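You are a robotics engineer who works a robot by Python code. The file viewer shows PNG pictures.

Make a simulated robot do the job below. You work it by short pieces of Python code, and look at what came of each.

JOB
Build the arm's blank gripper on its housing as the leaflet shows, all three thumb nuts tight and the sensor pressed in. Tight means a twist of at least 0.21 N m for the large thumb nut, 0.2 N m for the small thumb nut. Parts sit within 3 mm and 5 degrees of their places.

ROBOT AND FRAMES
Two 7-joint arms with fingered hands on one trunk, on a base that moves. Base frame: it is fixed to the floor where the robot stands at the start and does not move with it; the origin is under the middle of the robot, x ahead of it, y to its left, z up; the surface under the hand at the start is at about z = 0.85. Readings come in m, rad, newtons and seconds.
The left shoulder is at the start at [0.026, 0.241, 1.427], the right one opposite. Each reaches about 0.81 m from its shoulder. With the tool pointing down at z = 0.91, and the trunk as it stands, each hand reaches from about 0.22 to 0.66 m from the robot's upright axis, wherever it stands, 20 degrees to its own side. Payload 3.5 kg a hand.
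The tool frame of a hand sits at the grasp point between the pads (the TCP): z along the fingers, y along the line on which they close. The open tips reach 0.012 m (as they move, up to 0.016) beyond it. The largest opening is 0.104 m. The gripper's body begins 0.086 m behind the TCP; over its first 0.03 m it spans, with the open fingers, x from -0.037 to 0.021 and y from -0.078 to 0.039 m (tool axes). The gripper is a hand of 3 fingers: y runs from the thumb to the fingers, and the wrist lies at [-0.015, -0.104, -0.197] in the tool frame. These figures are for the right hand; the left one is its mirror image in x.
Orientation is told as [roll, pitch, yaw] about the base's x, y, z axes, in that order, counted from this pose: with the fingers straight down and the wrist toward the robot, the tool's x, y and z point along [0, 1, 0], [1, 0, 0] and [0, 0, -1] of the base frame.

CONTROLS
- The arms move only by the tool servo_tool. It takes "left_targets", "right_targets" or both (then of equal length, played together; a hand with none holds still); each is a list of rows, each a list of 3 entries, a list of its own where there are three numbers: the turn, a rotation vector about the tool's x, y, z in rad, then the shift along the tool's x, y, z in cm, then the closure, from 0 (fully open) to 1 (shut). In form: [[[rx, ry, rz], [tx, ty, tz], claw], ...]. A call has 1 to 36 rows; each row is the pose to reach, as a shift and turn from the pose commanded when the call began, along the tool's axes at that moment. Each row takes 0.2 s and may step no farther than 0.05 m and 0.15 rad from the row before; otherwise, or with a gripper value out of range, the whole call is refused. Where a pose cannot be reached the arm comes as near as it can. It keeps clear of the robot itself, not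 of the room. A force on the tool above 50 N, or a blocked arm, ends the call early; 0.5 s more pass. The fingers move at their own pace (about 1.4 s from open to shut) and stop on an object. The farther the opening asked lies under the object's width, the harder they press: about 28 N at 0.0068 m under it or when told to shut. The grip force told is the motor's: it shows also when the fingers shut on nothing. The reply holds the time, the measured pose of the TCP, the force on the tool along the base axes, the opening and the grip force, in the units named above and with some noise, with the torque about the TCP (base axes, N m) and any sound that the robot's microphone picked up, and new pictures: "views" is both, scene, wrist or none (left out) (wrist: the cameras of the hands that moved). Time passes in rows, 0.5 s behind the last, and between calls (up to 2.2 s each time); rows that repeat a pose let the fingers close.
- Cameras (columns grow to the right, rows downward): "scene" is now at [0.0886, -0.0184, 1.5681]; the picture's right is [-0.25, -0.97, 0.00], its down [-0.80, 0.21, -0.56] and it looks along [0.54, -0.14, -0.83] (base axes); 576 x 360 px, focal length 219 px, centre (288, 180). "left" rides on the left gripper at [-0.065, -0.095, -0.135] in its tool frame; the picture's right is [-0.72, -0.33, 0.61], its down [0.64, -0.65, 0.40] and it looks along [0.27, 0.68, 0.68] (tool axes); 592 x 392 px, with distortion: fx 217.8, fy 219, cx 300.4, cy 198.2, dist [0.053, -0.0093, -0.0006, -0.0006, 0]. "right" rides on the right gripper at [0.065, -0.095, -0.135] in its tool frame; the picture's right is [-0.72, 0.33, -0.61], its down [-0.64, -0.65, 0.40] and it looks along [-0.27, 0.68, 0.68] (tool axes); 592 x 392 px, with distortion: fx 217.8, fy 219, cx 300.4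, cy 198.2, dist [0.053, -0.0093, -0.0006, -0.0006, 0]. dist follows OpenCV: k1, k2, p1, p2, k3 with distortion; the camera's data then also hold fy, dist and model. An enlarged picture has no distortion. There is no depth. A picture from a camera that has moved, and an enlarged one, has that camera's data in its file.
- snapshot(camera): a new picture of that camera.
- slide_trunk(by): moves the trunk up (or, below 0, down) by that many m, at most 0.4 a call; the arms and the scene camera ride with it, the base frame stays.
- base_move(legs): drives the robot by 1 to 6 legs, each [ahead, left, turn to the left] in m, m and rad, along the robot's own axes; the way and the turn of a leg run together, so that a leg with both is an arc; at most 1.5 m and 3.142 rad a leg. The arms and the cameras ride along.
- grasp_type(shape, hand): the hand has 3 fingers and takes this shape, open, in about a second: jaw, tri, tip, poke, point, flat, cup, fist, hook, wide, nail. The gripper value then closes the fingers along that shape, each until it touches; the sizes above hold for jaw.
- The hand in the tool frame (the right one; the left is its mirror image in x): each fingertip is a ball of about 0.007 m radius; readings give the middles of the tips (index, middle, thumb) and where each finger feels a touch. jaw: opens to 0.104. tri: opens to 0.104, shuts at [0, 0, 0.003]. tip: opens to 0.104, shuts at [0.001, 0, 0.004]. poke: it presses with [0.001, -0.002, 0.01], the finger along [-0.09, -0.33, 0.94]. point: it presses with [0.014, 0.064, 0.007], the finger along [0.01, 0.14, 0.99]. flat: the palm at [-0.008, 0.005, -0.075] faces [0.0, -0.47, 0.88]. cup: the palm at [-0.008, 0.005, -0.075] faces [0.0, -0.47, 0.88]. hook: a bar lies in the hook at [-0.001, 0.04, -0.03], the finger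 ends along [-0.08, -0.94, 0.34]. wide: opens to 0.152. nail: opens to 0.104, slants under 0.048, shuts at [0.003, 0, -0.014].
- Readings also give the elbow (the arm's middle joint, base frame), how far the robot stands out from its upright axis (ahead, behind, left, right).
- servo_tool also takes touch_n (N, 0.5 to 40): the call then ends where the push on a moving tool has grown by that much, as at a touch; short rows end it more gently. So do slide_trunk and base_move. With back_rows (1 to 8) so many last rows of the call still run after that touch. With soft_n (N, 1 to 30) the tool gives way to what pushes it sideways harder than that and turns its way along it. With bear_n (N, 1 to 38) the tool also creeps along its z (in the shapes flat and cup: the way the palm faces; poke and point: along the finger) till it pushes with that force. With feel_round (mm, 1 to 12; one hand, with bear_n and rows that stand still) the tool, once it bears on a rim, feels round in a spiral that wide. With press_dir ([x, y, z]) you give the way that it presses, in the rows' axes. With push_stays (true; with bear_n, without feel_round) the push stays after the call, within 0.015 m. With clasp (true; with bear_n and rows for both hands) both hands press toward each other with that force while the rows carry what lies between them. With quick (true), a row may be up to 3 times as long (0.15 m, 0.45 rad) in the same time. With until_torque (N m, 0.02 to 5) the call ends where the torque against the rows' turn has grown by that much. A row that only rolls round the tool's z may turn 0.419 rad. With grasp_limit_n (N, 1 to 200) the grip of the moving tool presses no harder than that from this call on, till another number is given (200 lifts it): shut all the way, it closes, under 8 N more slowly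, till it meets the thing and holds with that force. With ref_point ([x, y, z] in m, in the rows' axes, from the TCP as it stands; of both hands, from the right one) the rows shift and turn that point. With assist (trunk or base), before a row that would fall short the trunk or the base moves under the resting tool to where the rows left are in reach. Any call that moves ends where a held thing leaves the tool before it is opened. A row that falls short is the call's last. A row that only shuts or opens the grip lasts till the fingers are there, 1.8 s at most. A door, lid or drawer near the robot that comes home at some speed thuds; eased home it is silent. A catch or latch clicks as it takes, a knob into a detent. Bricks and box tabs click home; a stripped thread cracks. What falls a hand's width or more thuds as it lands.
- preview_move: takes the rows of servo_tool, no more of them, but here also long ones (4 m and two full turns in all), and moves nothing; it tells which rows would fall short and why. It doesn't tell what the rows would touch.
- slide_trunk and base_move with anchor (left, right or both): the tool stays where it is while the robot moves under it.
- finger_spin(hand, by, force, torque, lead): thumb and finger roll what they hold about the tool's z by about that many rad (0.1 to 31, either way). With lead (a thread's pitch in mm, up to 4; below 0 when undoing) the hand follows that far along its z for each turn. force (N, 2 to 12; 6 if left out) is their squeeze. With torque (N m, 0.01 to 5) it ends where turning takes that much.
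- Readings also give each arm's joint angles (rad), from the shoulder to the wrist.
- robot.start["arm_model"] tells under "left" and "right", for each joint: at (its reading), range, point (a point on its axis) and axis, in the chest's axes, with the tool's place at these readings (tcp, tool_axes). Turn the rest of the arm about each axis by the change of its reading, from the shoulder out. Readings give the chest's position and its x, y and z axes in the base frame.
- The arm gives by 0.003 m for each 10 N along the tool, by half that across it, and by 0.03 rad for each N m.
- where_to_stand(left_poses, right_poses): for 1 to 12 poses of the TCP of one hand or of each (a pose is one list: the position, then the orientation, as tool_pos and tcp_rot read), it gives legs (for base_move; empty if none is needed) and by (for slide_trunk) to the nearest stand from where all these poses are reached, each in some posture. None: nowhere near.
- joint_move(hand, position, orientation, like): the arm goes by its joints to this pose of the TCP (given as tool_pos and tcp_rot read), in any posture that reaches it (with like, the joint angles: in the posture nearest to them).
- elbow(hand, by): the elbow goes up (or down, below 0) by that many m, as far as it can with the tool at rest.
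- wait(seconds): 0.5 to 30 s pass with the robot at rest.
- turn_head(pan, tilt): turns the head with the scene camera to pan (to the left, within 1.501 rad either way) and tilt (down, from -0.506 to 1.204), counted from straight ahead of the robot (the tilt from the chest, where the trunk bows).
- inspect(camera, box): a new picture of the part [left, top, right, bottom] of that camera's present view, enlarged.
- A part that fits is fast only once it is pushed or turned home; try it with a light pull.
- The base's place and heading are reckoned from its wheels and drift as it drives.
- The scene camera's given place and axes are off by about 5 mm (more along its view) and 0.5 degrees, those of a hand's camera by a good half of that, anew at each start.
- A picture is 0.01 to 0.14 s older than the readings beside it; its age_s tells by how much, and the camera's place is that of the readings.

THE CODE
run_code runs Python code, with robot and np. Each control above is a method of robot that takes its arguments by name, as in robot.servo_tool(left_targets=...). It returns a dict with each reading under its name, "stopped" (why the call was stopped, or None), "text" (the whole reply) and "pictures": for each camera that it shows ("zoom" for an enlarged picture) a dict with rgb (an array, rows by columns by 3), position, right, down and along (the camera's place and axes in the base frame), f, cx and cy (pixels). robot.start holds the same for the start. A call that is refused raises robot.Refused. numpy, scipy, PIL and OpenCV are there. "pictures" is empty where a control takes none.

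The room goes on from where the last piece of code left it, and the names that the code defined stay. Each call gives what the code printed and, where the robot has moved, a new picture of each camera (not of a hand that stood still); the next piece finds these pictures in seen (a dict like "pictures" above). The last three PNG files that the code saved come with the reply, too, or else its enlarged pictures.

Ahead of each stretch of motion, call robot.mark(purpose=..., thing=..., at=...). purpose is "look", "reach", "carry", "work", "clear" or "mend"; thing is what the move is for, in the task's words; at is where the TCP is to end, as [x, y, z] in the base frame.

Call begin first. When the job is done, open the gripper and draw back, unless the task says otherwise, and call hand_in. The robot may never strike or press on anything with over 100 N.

Request:
begin()

```text
The code runs in /workdir/runs/start0.
t: 0.0
left_tool_pos: [0.385, 0.1408, 1.1623]
left_tcp_rot: [0.0, -0.001, 0.0]
left_force: [0.0, 0.0, -0.9]
left_moment: [0.0, -0.01, 0.0]
left_finger_gap: 0.1037
left_gripper_force: 0.0
left_shape: jaw
left_fingertips: [[-0.0055, 0.0574, 0.0035], [0.0111, 0.0588, 0.0044], [-0.0005, -0.0595, 0.0018]]
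left_joint angles: [0.278, 0.052, -0.382, 2.354, -0.105, -1.974, 0.333]
left_elbow: [0.1279, 0.2457, 1.1425]
right_tool_pos: [0.4351, -0.2542, 1.1347]
right_tcp_rot: [0.0, -0.001, -0.001]
right_force: [-0.4, 0.1, 0.4]
right_moment: [0.02, 0.01, -0.02]
right_finger_gap: 0.1035
right_gripper_force: 0.0
right_shape: jaw
right_fingertips: [[0.0061, 0.0581, 0.0031], [-0.0116, 0.0591, 0.0031], [0.0001, -0.0592, 0.0018]]
right_joint angles: [0.267, 0.393, -0.138, 2.182, 0.304, -1.707, 0.332]
right_elbow: [0.1219, -0.3557, 1.1621]
trunk travel left (down, up): [-0.521, 0.233]
robot x, y, heading: [-0.0013, -0.0013, 0.001]
stands out: [0.51, 0.24, 0.31, 0.418]
chest position: [0.0064, 0.0007, 1.4273]
chest axes: [[0.9998, 0.0, -0.0175], [0.0, 1.0, 0.0], [0.0175, 0.0, 0.9998]]
head pan, tilt: [-0.255, 0.981]
at 0 s; pictures: scene, right, left
```

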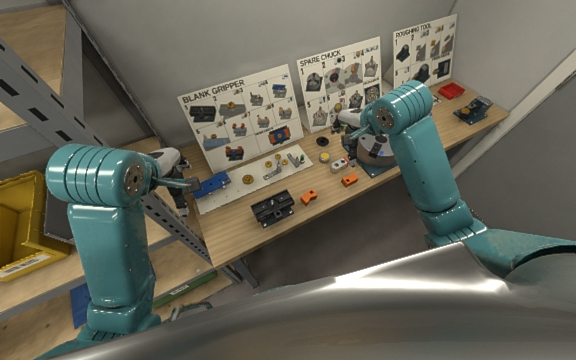

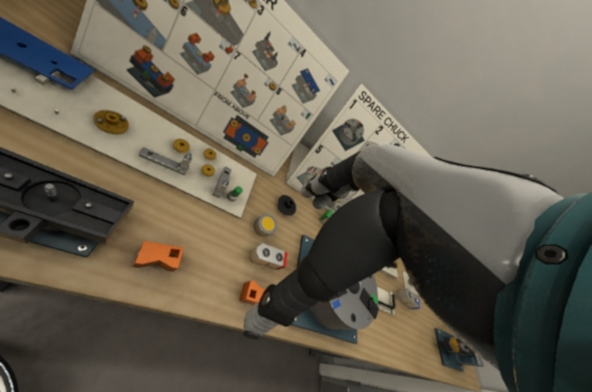

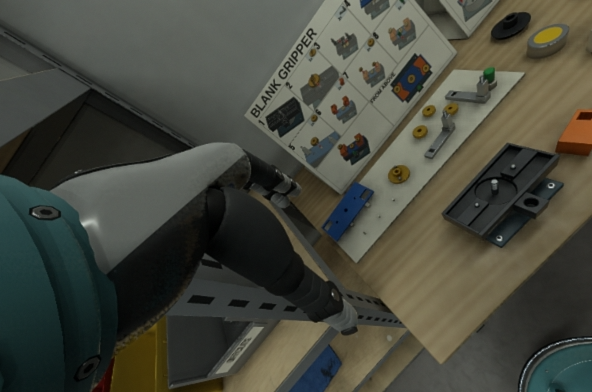

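```python
from PIL import Image
import cv2, json
print(robot.start.keys())
print(robot.start['pictures'].keys())
for k,p in robot.start['pictures'].items():
    print(k,{a:(b if a!='rgb' else b.shape) for a,b in p.items()})
r=robot.inspect(camera='scene', box=[175,60,310,175])
print(r['text'])
Image.fromarray(r['pictures']['zoom']['rgb']).save('z1.png')
print(r['pictures']['zoom']['rgb'].shape)
```

```text
dict_keys(['stopped', 'text', 't', 'left_tool_pos', 'left_tcp_rot', 'left_force', 'left_moment', 'left_finger_gap', 'left_gripper_force', 'left_shape', 'left_fingertips', 'left_joint angles', 'left_elbow', 'right_tool_pos', 'right_tcp_rot', 'right_force', 'right_moment', 'right_finger_gap', 'right_gripper_force', 'right_shape', 'right_fingertips', 'right_joint angles', 'right_elbow', 'trunk travel left (down, up)', 'robot x, y, heading', 'stands out', 'chest position', 'chest axes', 'head pan, tilt', 'pictures', 'arm_model'])
dict_keys(['scene', 'right', 'left'])
scene {'position': array([ 0.0886, -0.0184,  1.5681]), 'right': array([-0.2518, -0.9678,  0.    ]), 'down': array([-0.8039,  0.2092, -0.5567]), 'along': array([ 0.5388, -0.1402, -0.8307]), 'f': 218.6, 'cx': 288.0, 'cy': 180.0, 'age_s': 0.027, 'rgb': (360, 576, 3)}
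right {'position': array([ 0.3388, -0.1896,  1.2693]), 'right': array([ 0.3272, -0.7182,  0.614 ]), 'down': array([-0.6524, -0.6418, -0.4032]), 'along': array([ 0.6836, -0.2687, -0.6786]), 'f': 217.8, 'cx': 300.4, 'cy': 198.2, 'fy': 219.0, 'dist': array([ 0.053 , -0.0093, -0.0006, -0.0006,  0.    ]), 'model': 'radial', 'age_s': 0.05, 'rgb': (392, 592, 3)}
left {'position': array([0.2903, 0.0761, 1.2979]), 'right': array([-0.3257, -0.7182, -0.615 ]), 'down': array([-0.6532,  0.6412, -0.4028]), 'along': array([ 0.6836,  0.2705, -0.6779]), 'f': 217.8, 'cx': 300.4, 'cy': 198.2, 'fy': 219.0, 'dist': array([ 0.053 , -0.0093, -0.0006, -0.0006,  0.    ]), 'model': 'radial', 'age_s': 0.053, 'rgb': (392, 592, 3)}
3.13 times; it has an f, cx and cy of its own
(360, 576, 3)
at 0 s; pictures: z1.png
```

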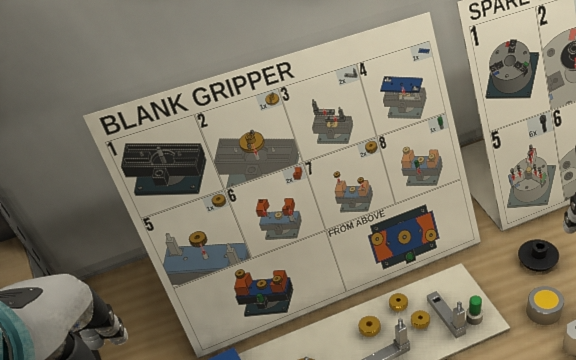

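```python
def zoom(cam, box, name=None, up=1):
    r=robot.inspect(camera=cam, box=box)
    p=r['pictures']['zoom']
    im=Image.fromarray(p['rgb'])
    if up!=1: im=im.resize((int(im.width*up),int(im.height*up)),Image.LANCZOS)
    if name: im.save(name)
    return p
p1=zoom('scene',[180,82,250,126],'z1.png',2)
p2=zoom('scene',[232,70,302,114],'z2.png',2)
p3=zoom('scene',[190,110,260,154],'z3.png',2)
print(p1['f'],p1['rgb'].shape)
```

```text
1788.4 (360, 576, 3)
at 0 s; pictures: z1.png, z2.png, z3.png
```

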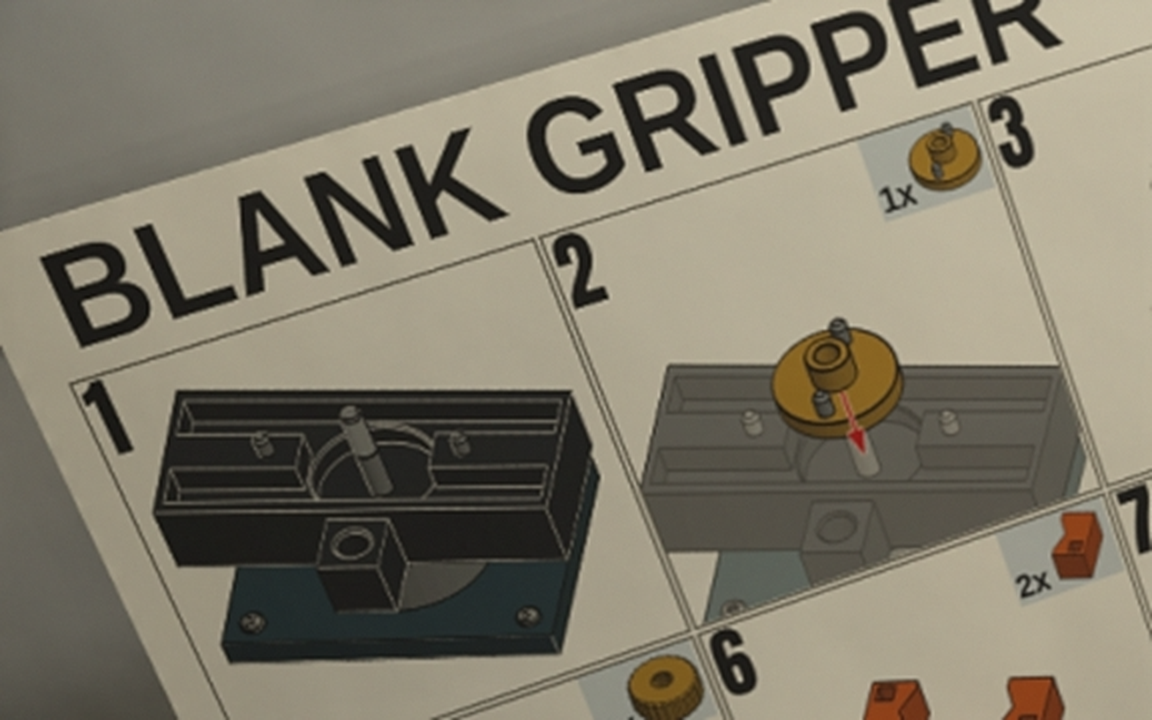

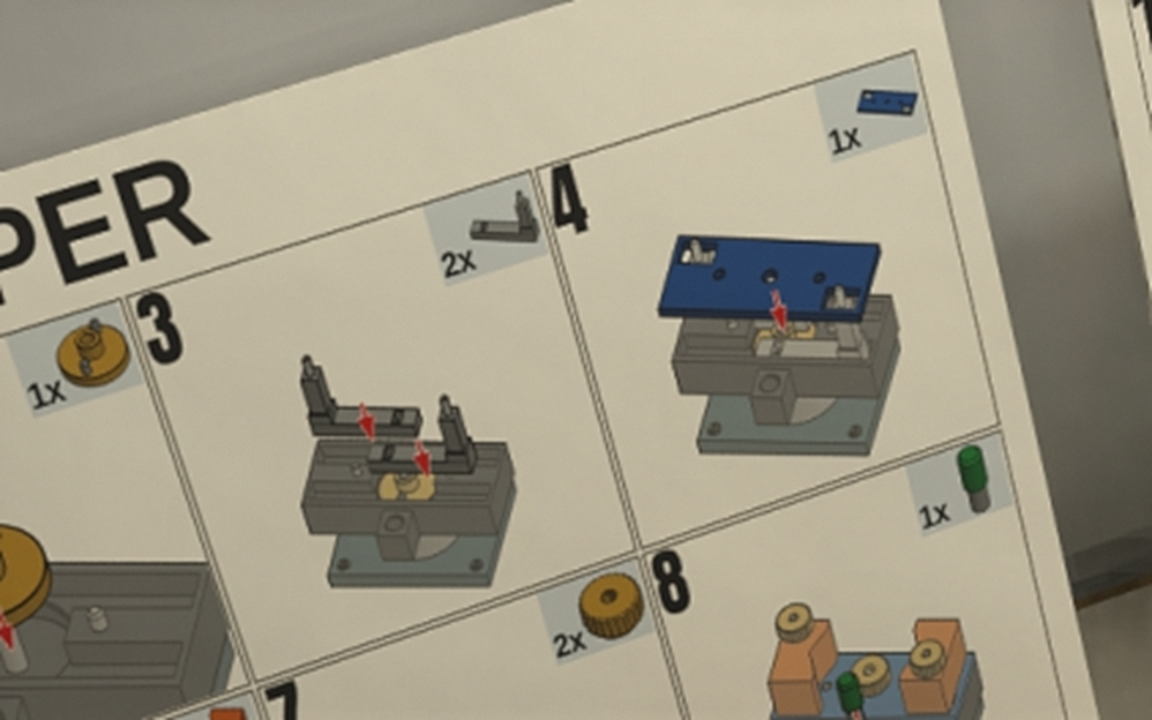

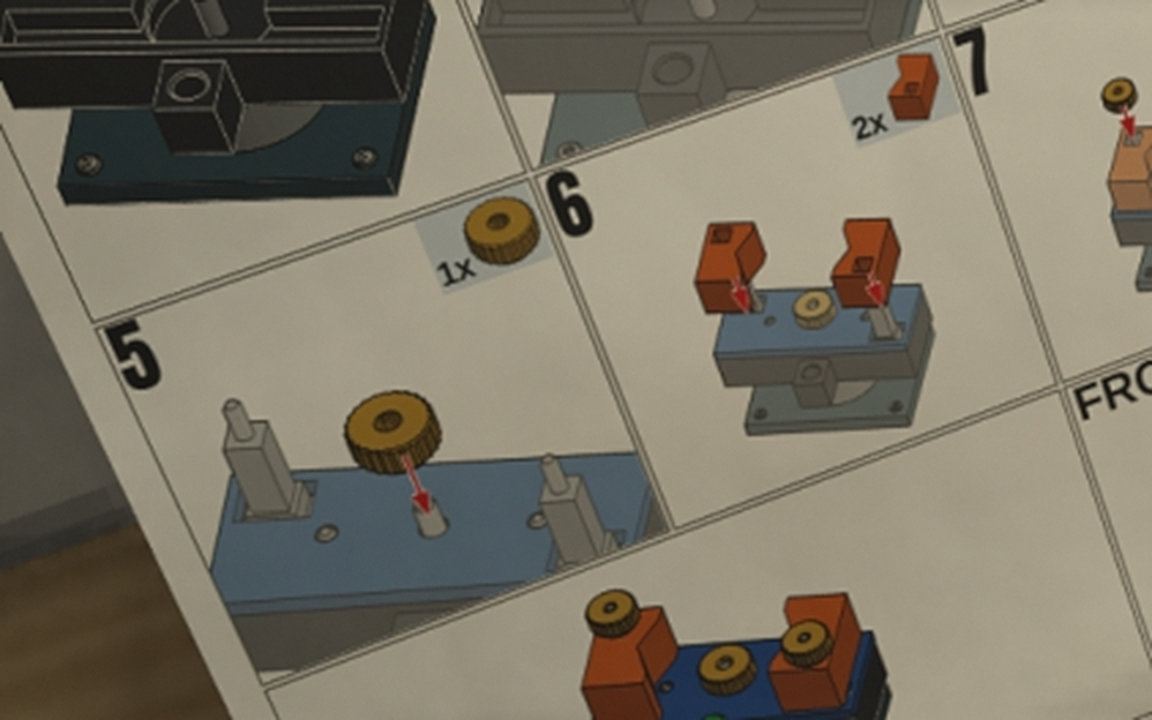

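```python
p1=zoom('scene',[240,98,300,136],'z1.png',2)
p2=zoom('scene',[252,120,304,152],'z2.png',2)
p3=zoom('scene',[210,136,262,168],'z3.png',2)
```

```text
at 0 s; pictures: z1.png, z2.png, z3.png
```

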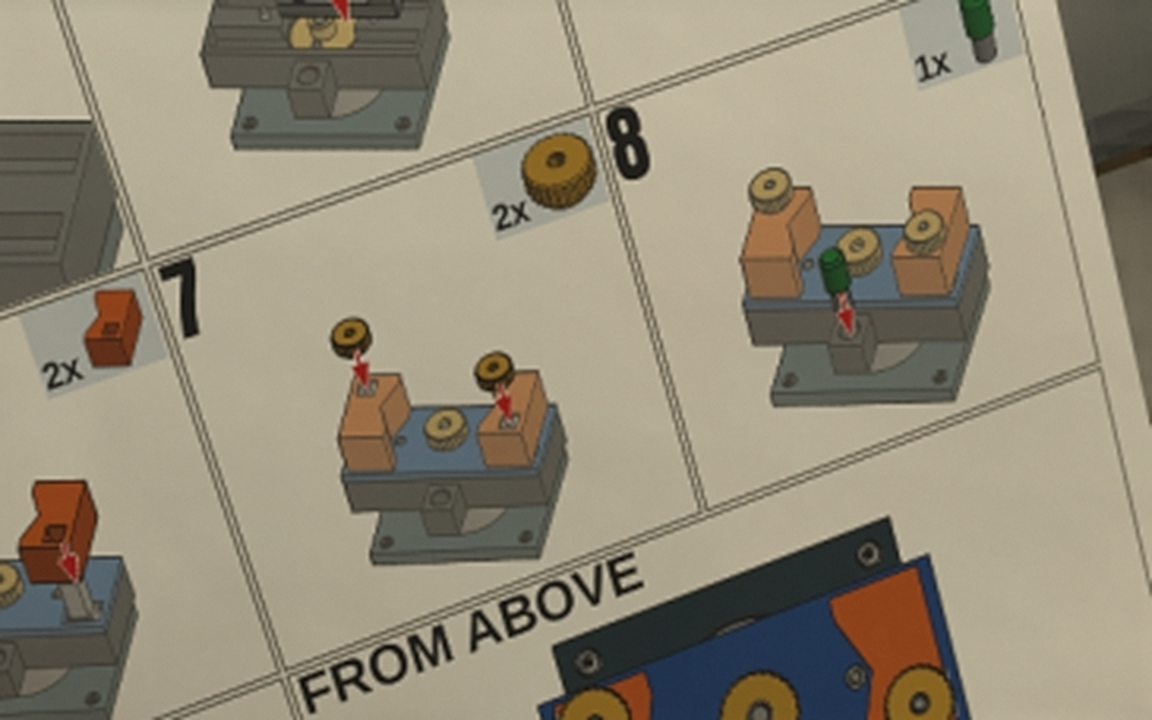

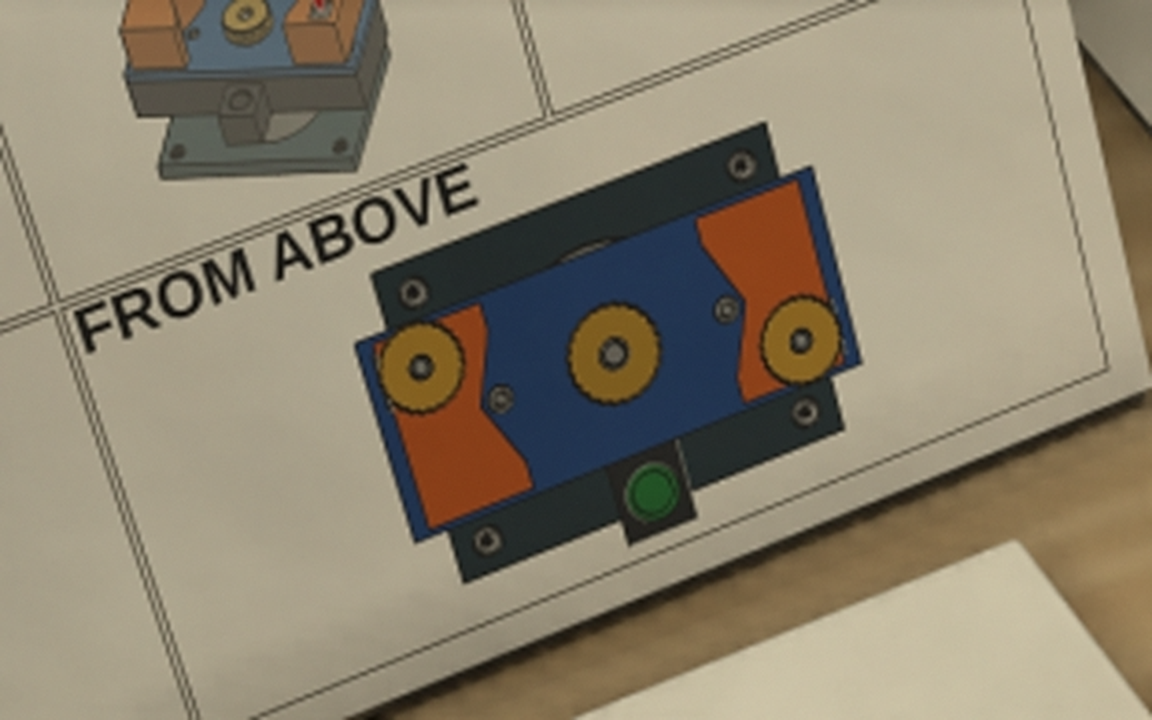

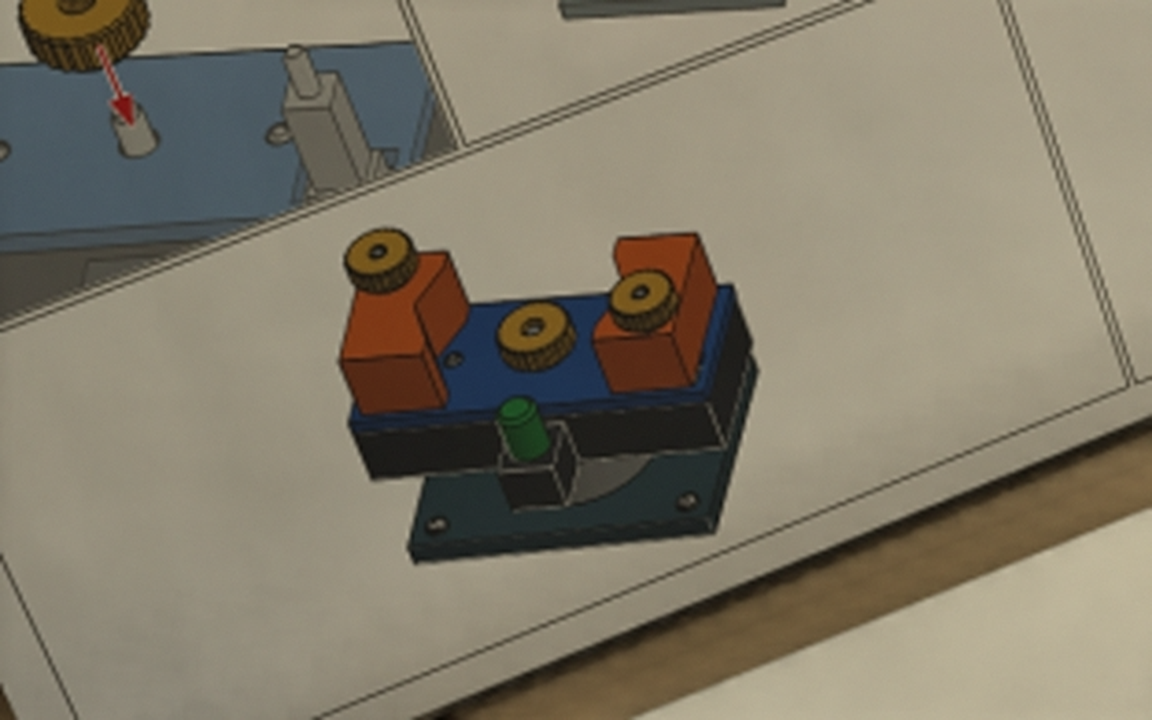

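```python
p1=zoom('scene',[185,140,375,240],'z1.png',2)
p2=zoom('scene',[238,142,318,192],'z2.png',2)
p3=zoom('scene',[240,180,325,233],'z3.png',2)
```

```text
at 0 s; pictures: z1.png, z2.png, z3.png
```

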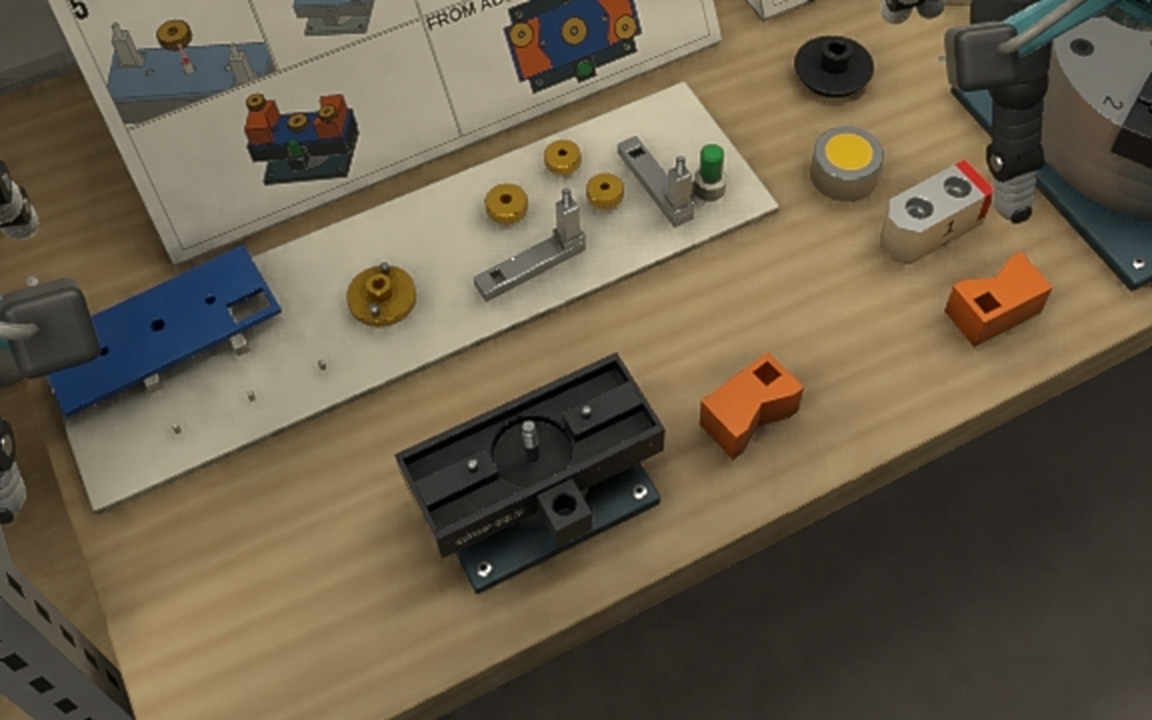

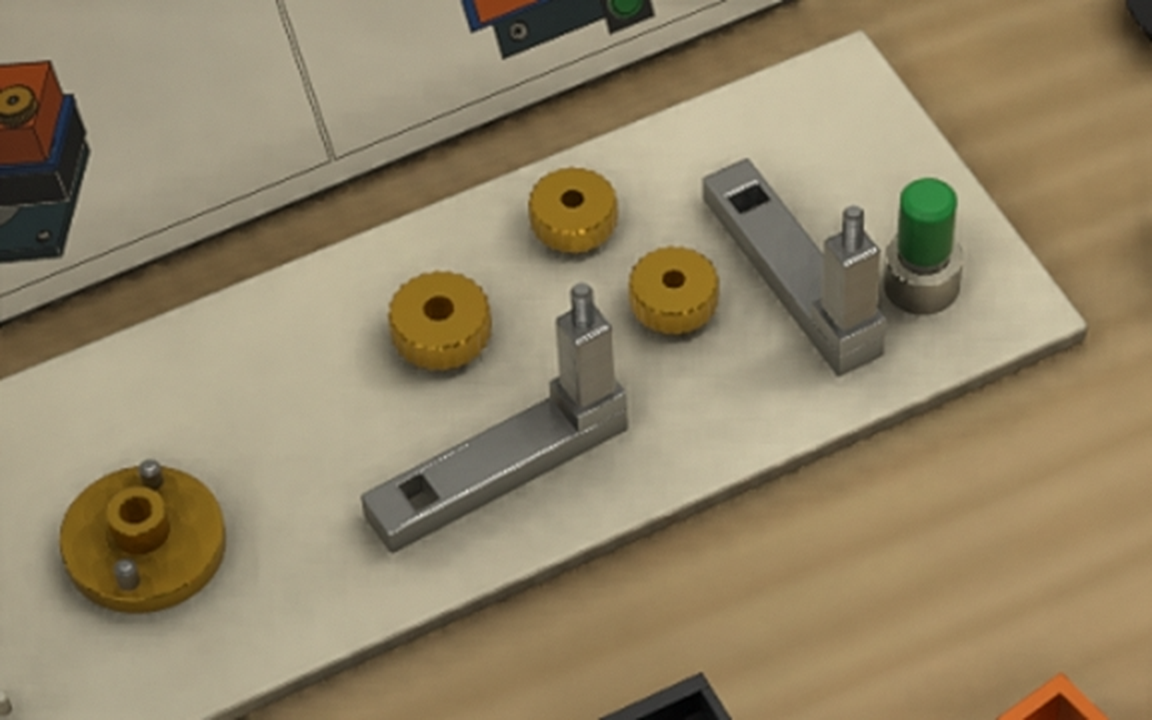

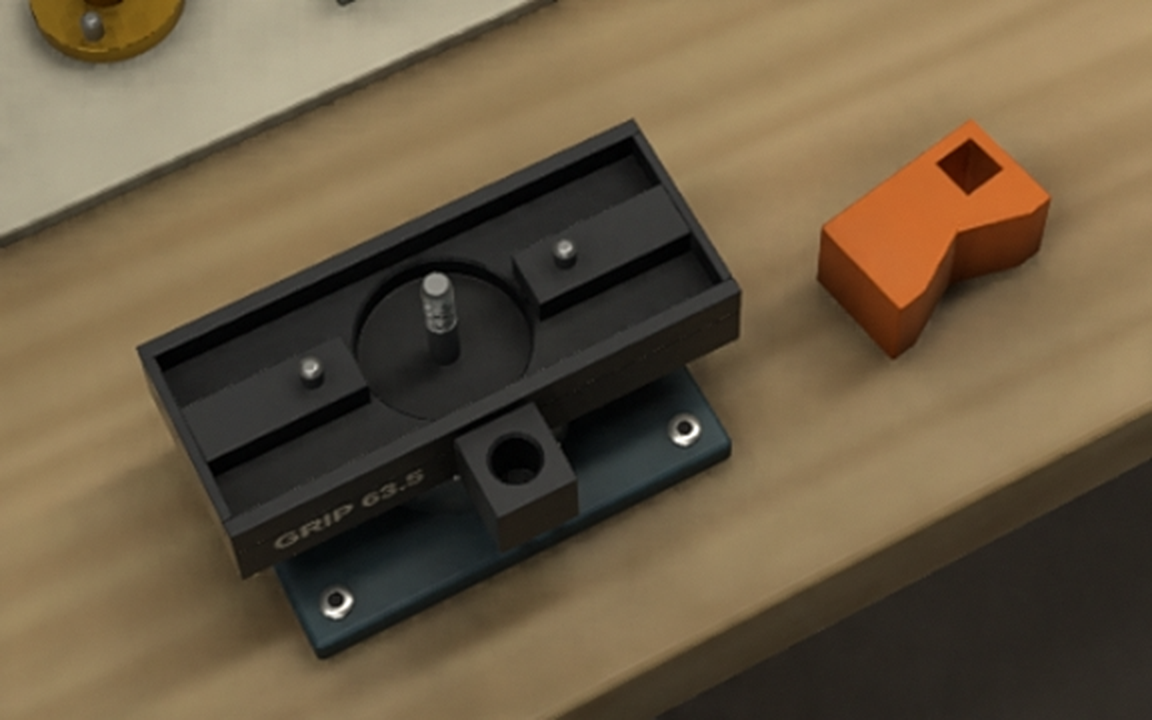

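```python
S={}
S['L_house']=zoom('left',[435,135,575,255],'z1.png',2)
S['L_mat']=zoom('left',[380,60,530,190],'z2.png',2)
S['L_cover']=zoom('left',[310,150,430,260],'z3.png',2)
for k in S: print(k,{a:(b if a!='rgb' else b.shape) for a,b in S[k].items()})
print(robot.start['arm_model'])
```

```text
L_house {'position': array([0.2903, 0.0761, 1.2979]), 'right': array([-0.3257, -0.7182, -0.615 ]), 'down': array([-0.6532,  0.6412, -0.4028]), 'along': array([ 0.6836,  0.2705, -0.6779]), 'f': 731.2, 'cx': -362.5, 'cy': 206.3, 'age_s': 0.053, 'rgb': (393, 592, 3)}
L_mat {'position': array([0.2903, 0.0761, 1.2979]), 'right': array([-0.3257, -0.7182, -0.615 ]), 'down': array([-0.6532,  0.6412, -0.4028]), 'along': array([ 0.6836,  0.2705, -0.6779]), 'f': 676.4, 'cx': -166.8, 'cy': 416.2, 'age_s': 0.053, 'rgb': (393, 592, 3)}
L_cover {'position': array([0.2903, 0.0761, 1.2979]), 'right': array([-0.3257, -0.7182, -0.615 ]), 'down': array([-0.6532,  0.6412, -0.4028]), 'along': array([ 0.6836,  0.2705, -0.6779]), 'f': 784.1, 'cx': 49.1, 'cy': 172.0, 'age_s': 0.053, 'rgb': (393, 592, 3)}
{'left': {'at': [0.27681, 0.05201, -0.38223, 2.35375, -0.10437, -1.97344, 0.33301], 'range': [[-1.15192, 2.96706], [-0.40143, 2.56563], [-2.56563, 2.56563], [0.03491, 2.51327], [-2.86234, 2.86234], [-2.00713, 2.00713], [-3.00197, 3.00197]], 'point': [[0.02, 0.1735, 0.0], [0.02, 0.2405, 0.0], [0.0447, 0.2452, -0.0869], [0.1281, 0.2455, -0.283], [0.1914, 0.2122, -0.2226], [0.2754, 0.1553, -0.0628], [0.3093, 0.1553, -0.1061]], 'axis': [[0.0, -1.0, 0.0], [0.9619, 0.0, 0.2733], [-0.2729, -0.052, 0.9606], [-0.3456, -0.9266, -0.1484], [-0.4439, 0.3007, -0.8441], [-0.2576, -0.9451, -0.2012], [-0.6157, 0.0001, 0.788]], 'slides': [False, False, False, False, False, False, False], 'tcp': [0.3833, 0.1402, -0.2582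], 'tool_axes': [[0.0, 1.0, -0.0001], [0.9998, 0.0, 0.0175], [0.0175, -0.0001, -0.9998]]}, 'right': {'at': [0.26686, 0.39252, -0.1384, 2.18166, 0.30369, -1.70676, 0.33249], 'range': [[-1.15192, 2.96706], [-0.40143, 2.56563], [-2.56563, 2.56563], [0.03491, 2.51327], [-2.86234, 2.86234], [-2.00713, 2.00713], [-3.00197, 3.00197]], 'point': [[0.02, -0.1735, 0.0], [0.02, -0.2405, 0.0], [0.042, -0.2751, -0.0806], [0.1213, -0.3522, -0.2628], [0.2013, -0.3303, -0.2194], [0.3252, -0.269, -0.09], [0.3591, -0.269, -0.1333]], 'axis': [[0.0, -1.0, 0.0], [-0.9646, 0.0, -0.2637], [0.2436, -0.3826, -0.8912], [0.0332, -0.9151, 0.4019], [0.6543, 0.3238, 0.6834], [0.2576, -0.9451, 0.2012], [0.6157, 0.0001, -0.7879]], 'slides': [False, False, False, False, False, False, False], 'tcp': [0.4331, -0.2539, -0.2854], 'tool_axes': [[-0.0005, 1.0, -0.0003], [0.9998, 0.0005, 0.0176], [0.0176, -0.0003, -0.9998]]}}
at 0 s; pictures: z1.png, z2.png, z3.png
```

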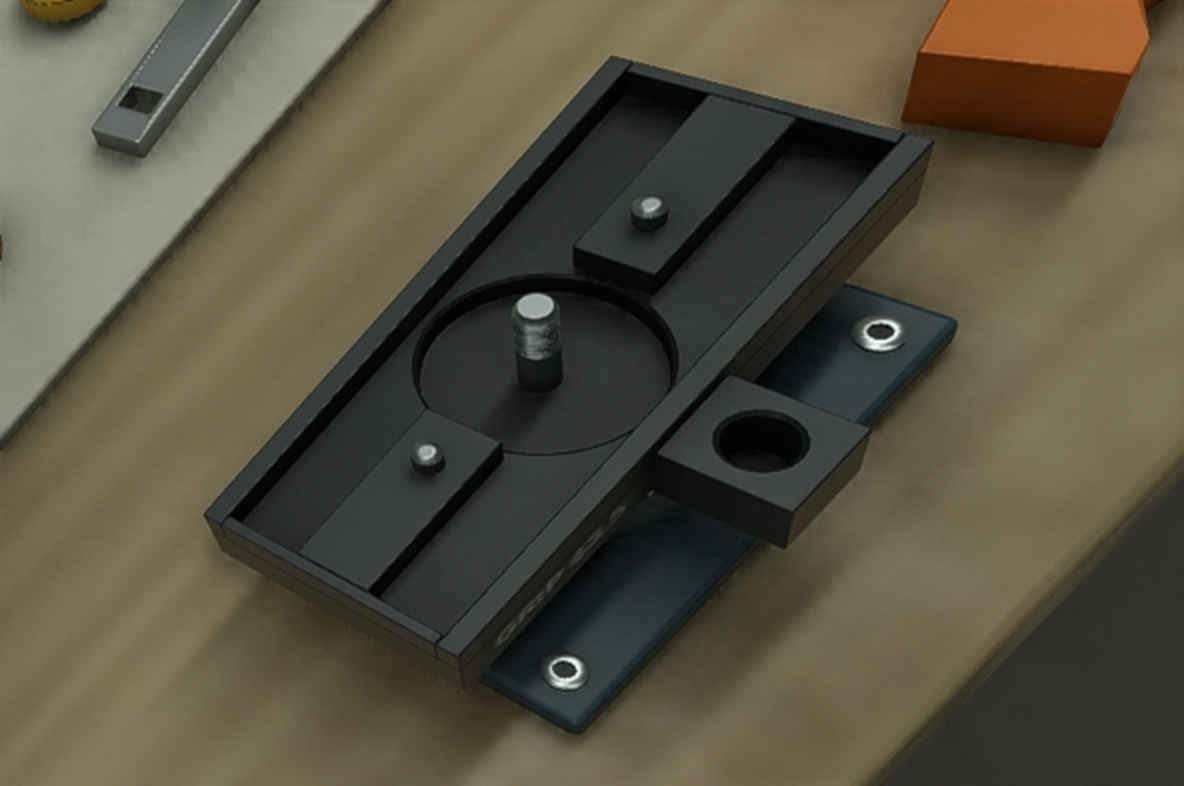

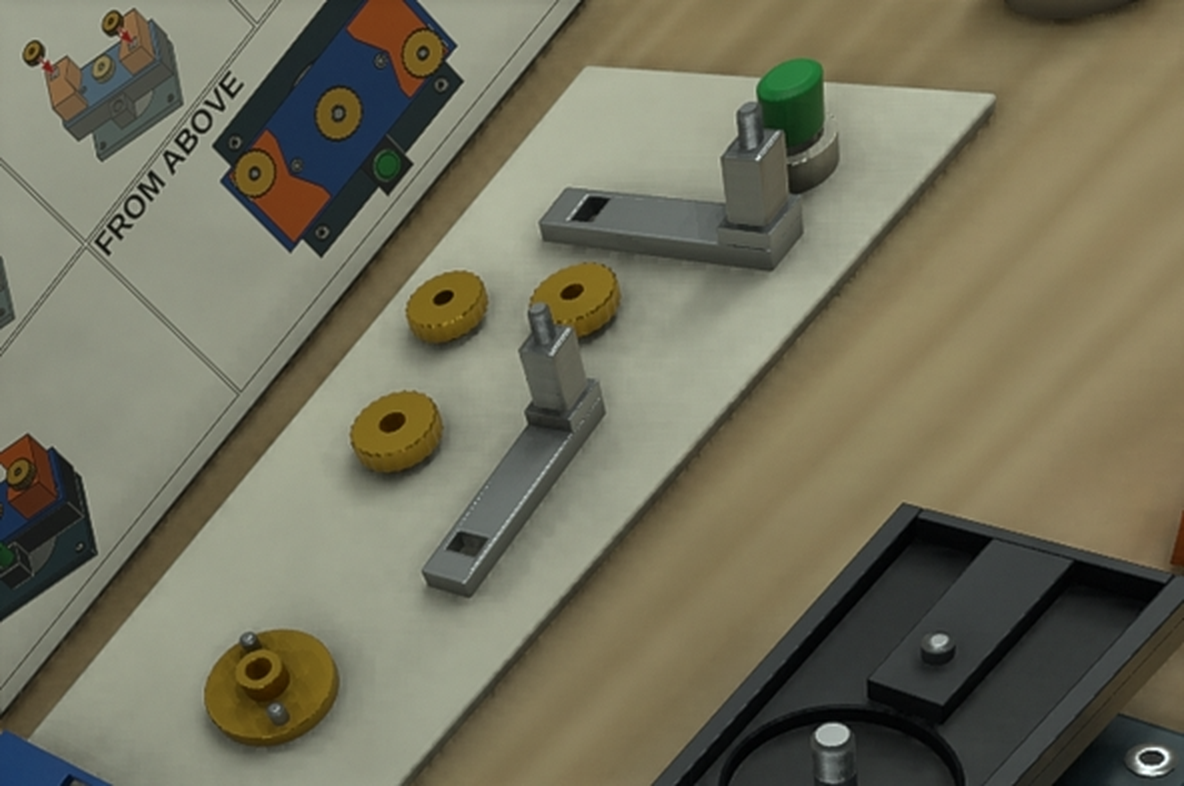

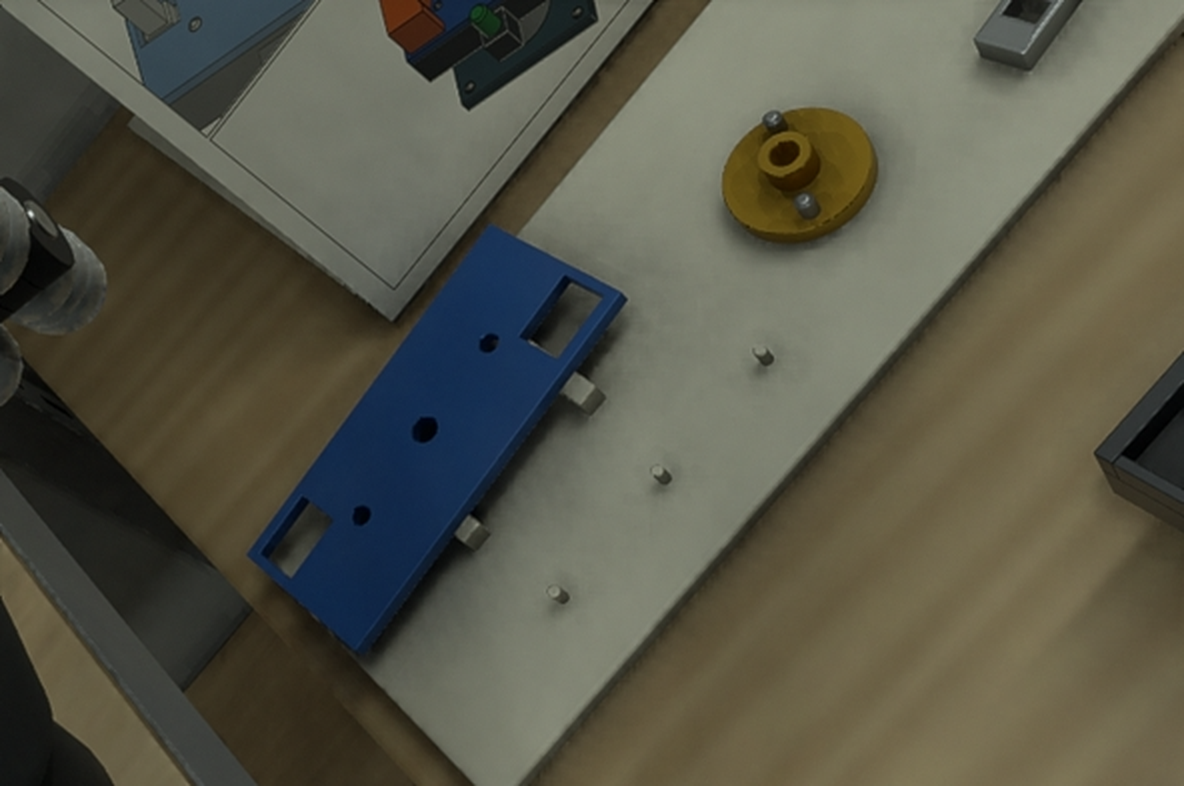

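```python
S['R_house']=zoom('right',[0,140,190,280],'z1.png',2)
S['R_mat']=zoom('right',[85,100,255,215],'z2.png',2)
S['R_cover']=zoom('right',[0,20,140,140],'z3.png',2)
```

```text
at 0 s; pictures: z1.png, z2.png, z3.png
```

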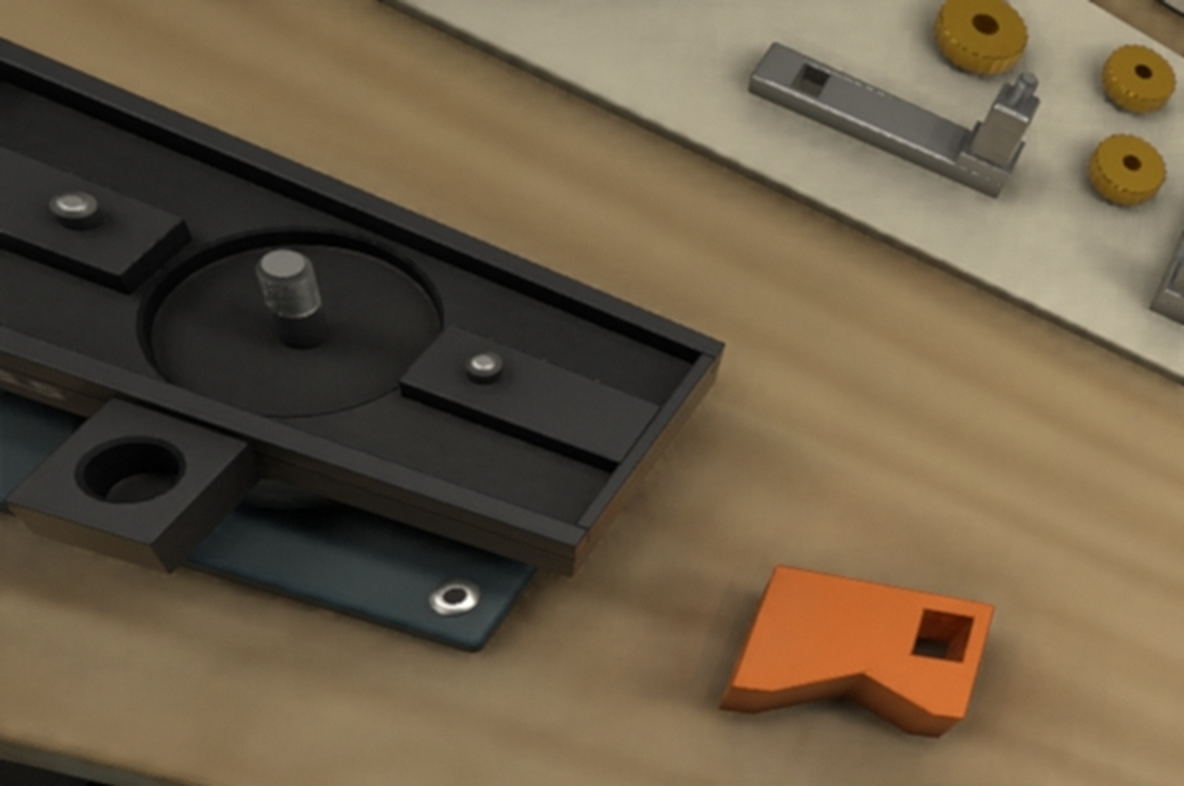

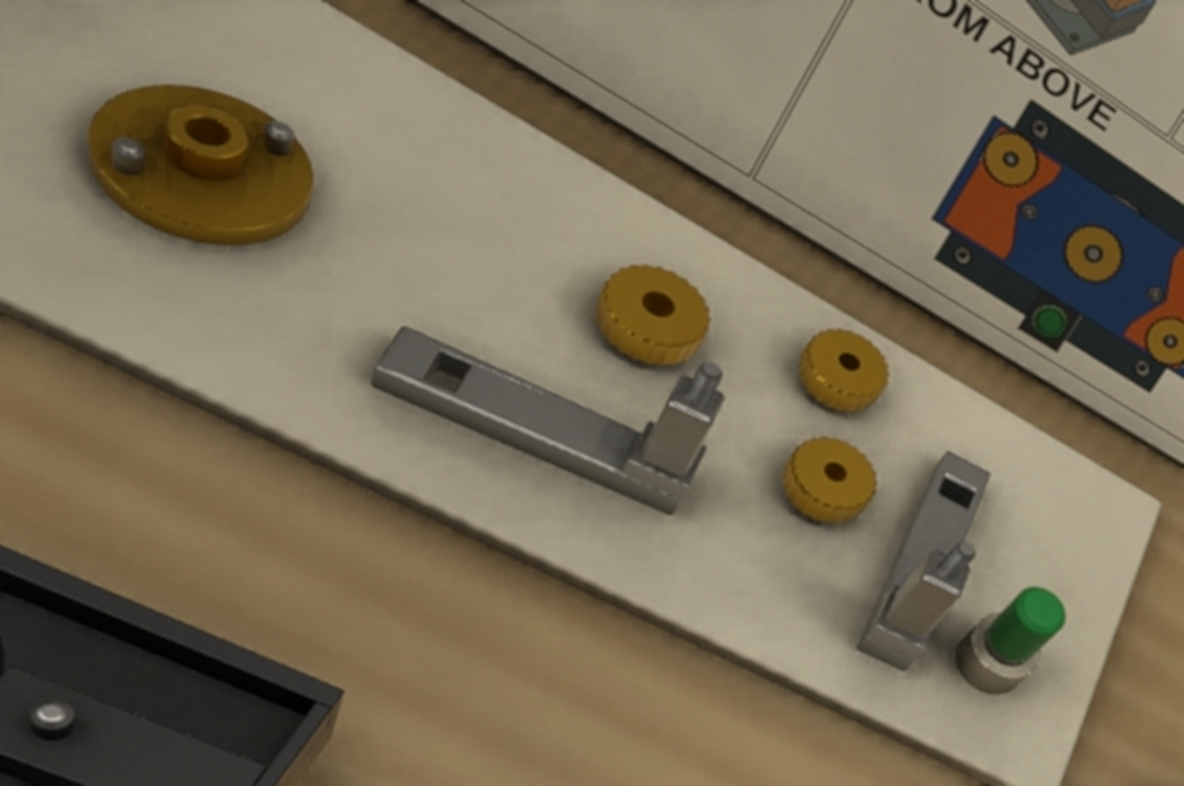

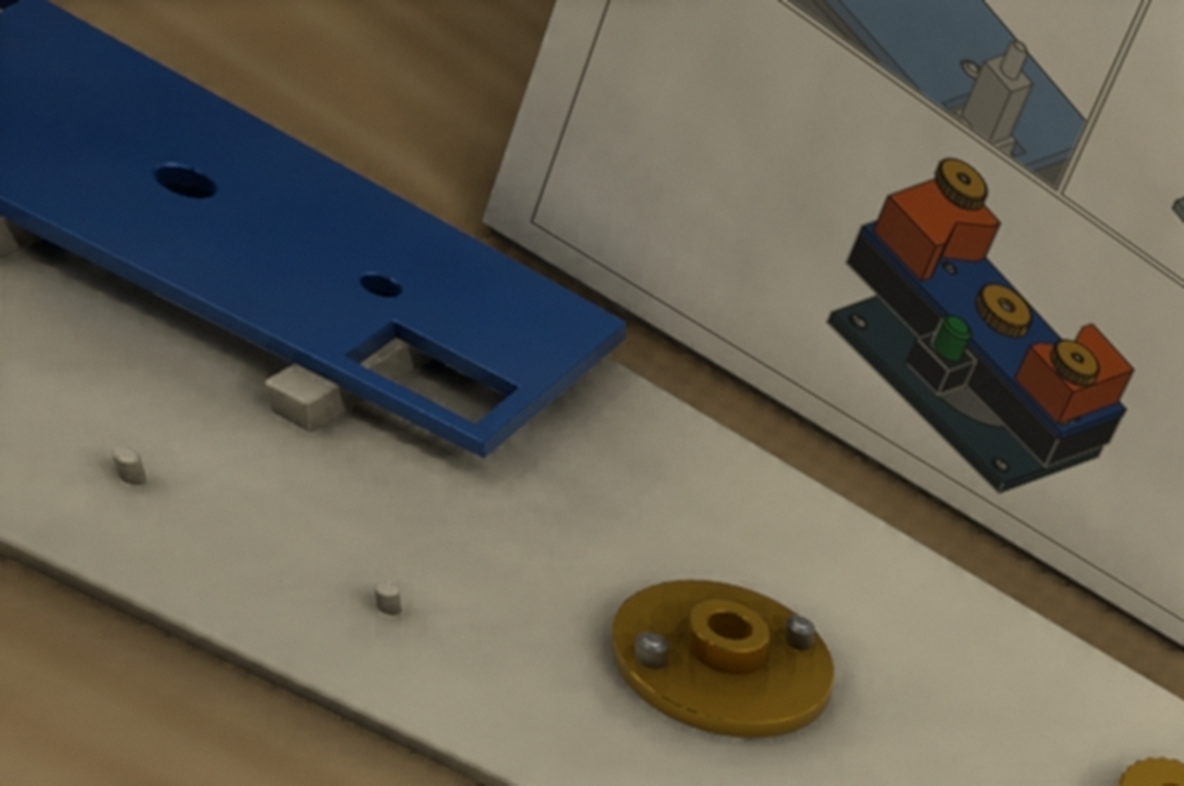

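```python
S['S_house']=zoom('scene',[240,180,325,233],None,2)
S['S_mat']=zoom('scene',[238,142,318,192],None,2)
S['S_cover']=zoom('scene',[186,165,266,215],'z1.png',2)
S['S_jaws']=zoom('scene',[292,160,372,210],'z2.png',2)
S['R_jaws']=zoom('right',[125,215,305,320],'z3.png',2)
for k in S: print(k,S[k]['f'],S[k]['cx'],S[k]['cy'],S[k]['rgb'].shape)
```

```text
L_house 731.2 -362.5 206.3 (393, 592, 3)
L_mat 676.4 -166.8 416.2 (393, 592, 3)
L_cover 784.1 49.1 172.0 (393, 592, 3)
R_house 625.3 826.3 163.2 (393, 592, 3)
R_mat 755.9 732.4 334.6 (393, 592, 3)
R_cover 745.1 984.6 577.6 (393, 592, 3)
S_house 1481.2 325.3 0.4 (360, 576, 3)
S_mat 1573.8 360.0 273.6 (360, 576, 3)
S_cover 1573.8 734.4 108.0 (360, 576, 3)
S_jaws 1573.8 -28.8 144.0 (360, 576, 3)
R_jaws 737.3 576.3 -33.5 (393, 592, 3)
at 0 s; pictures: z1.png, z2.png, z3.png
```

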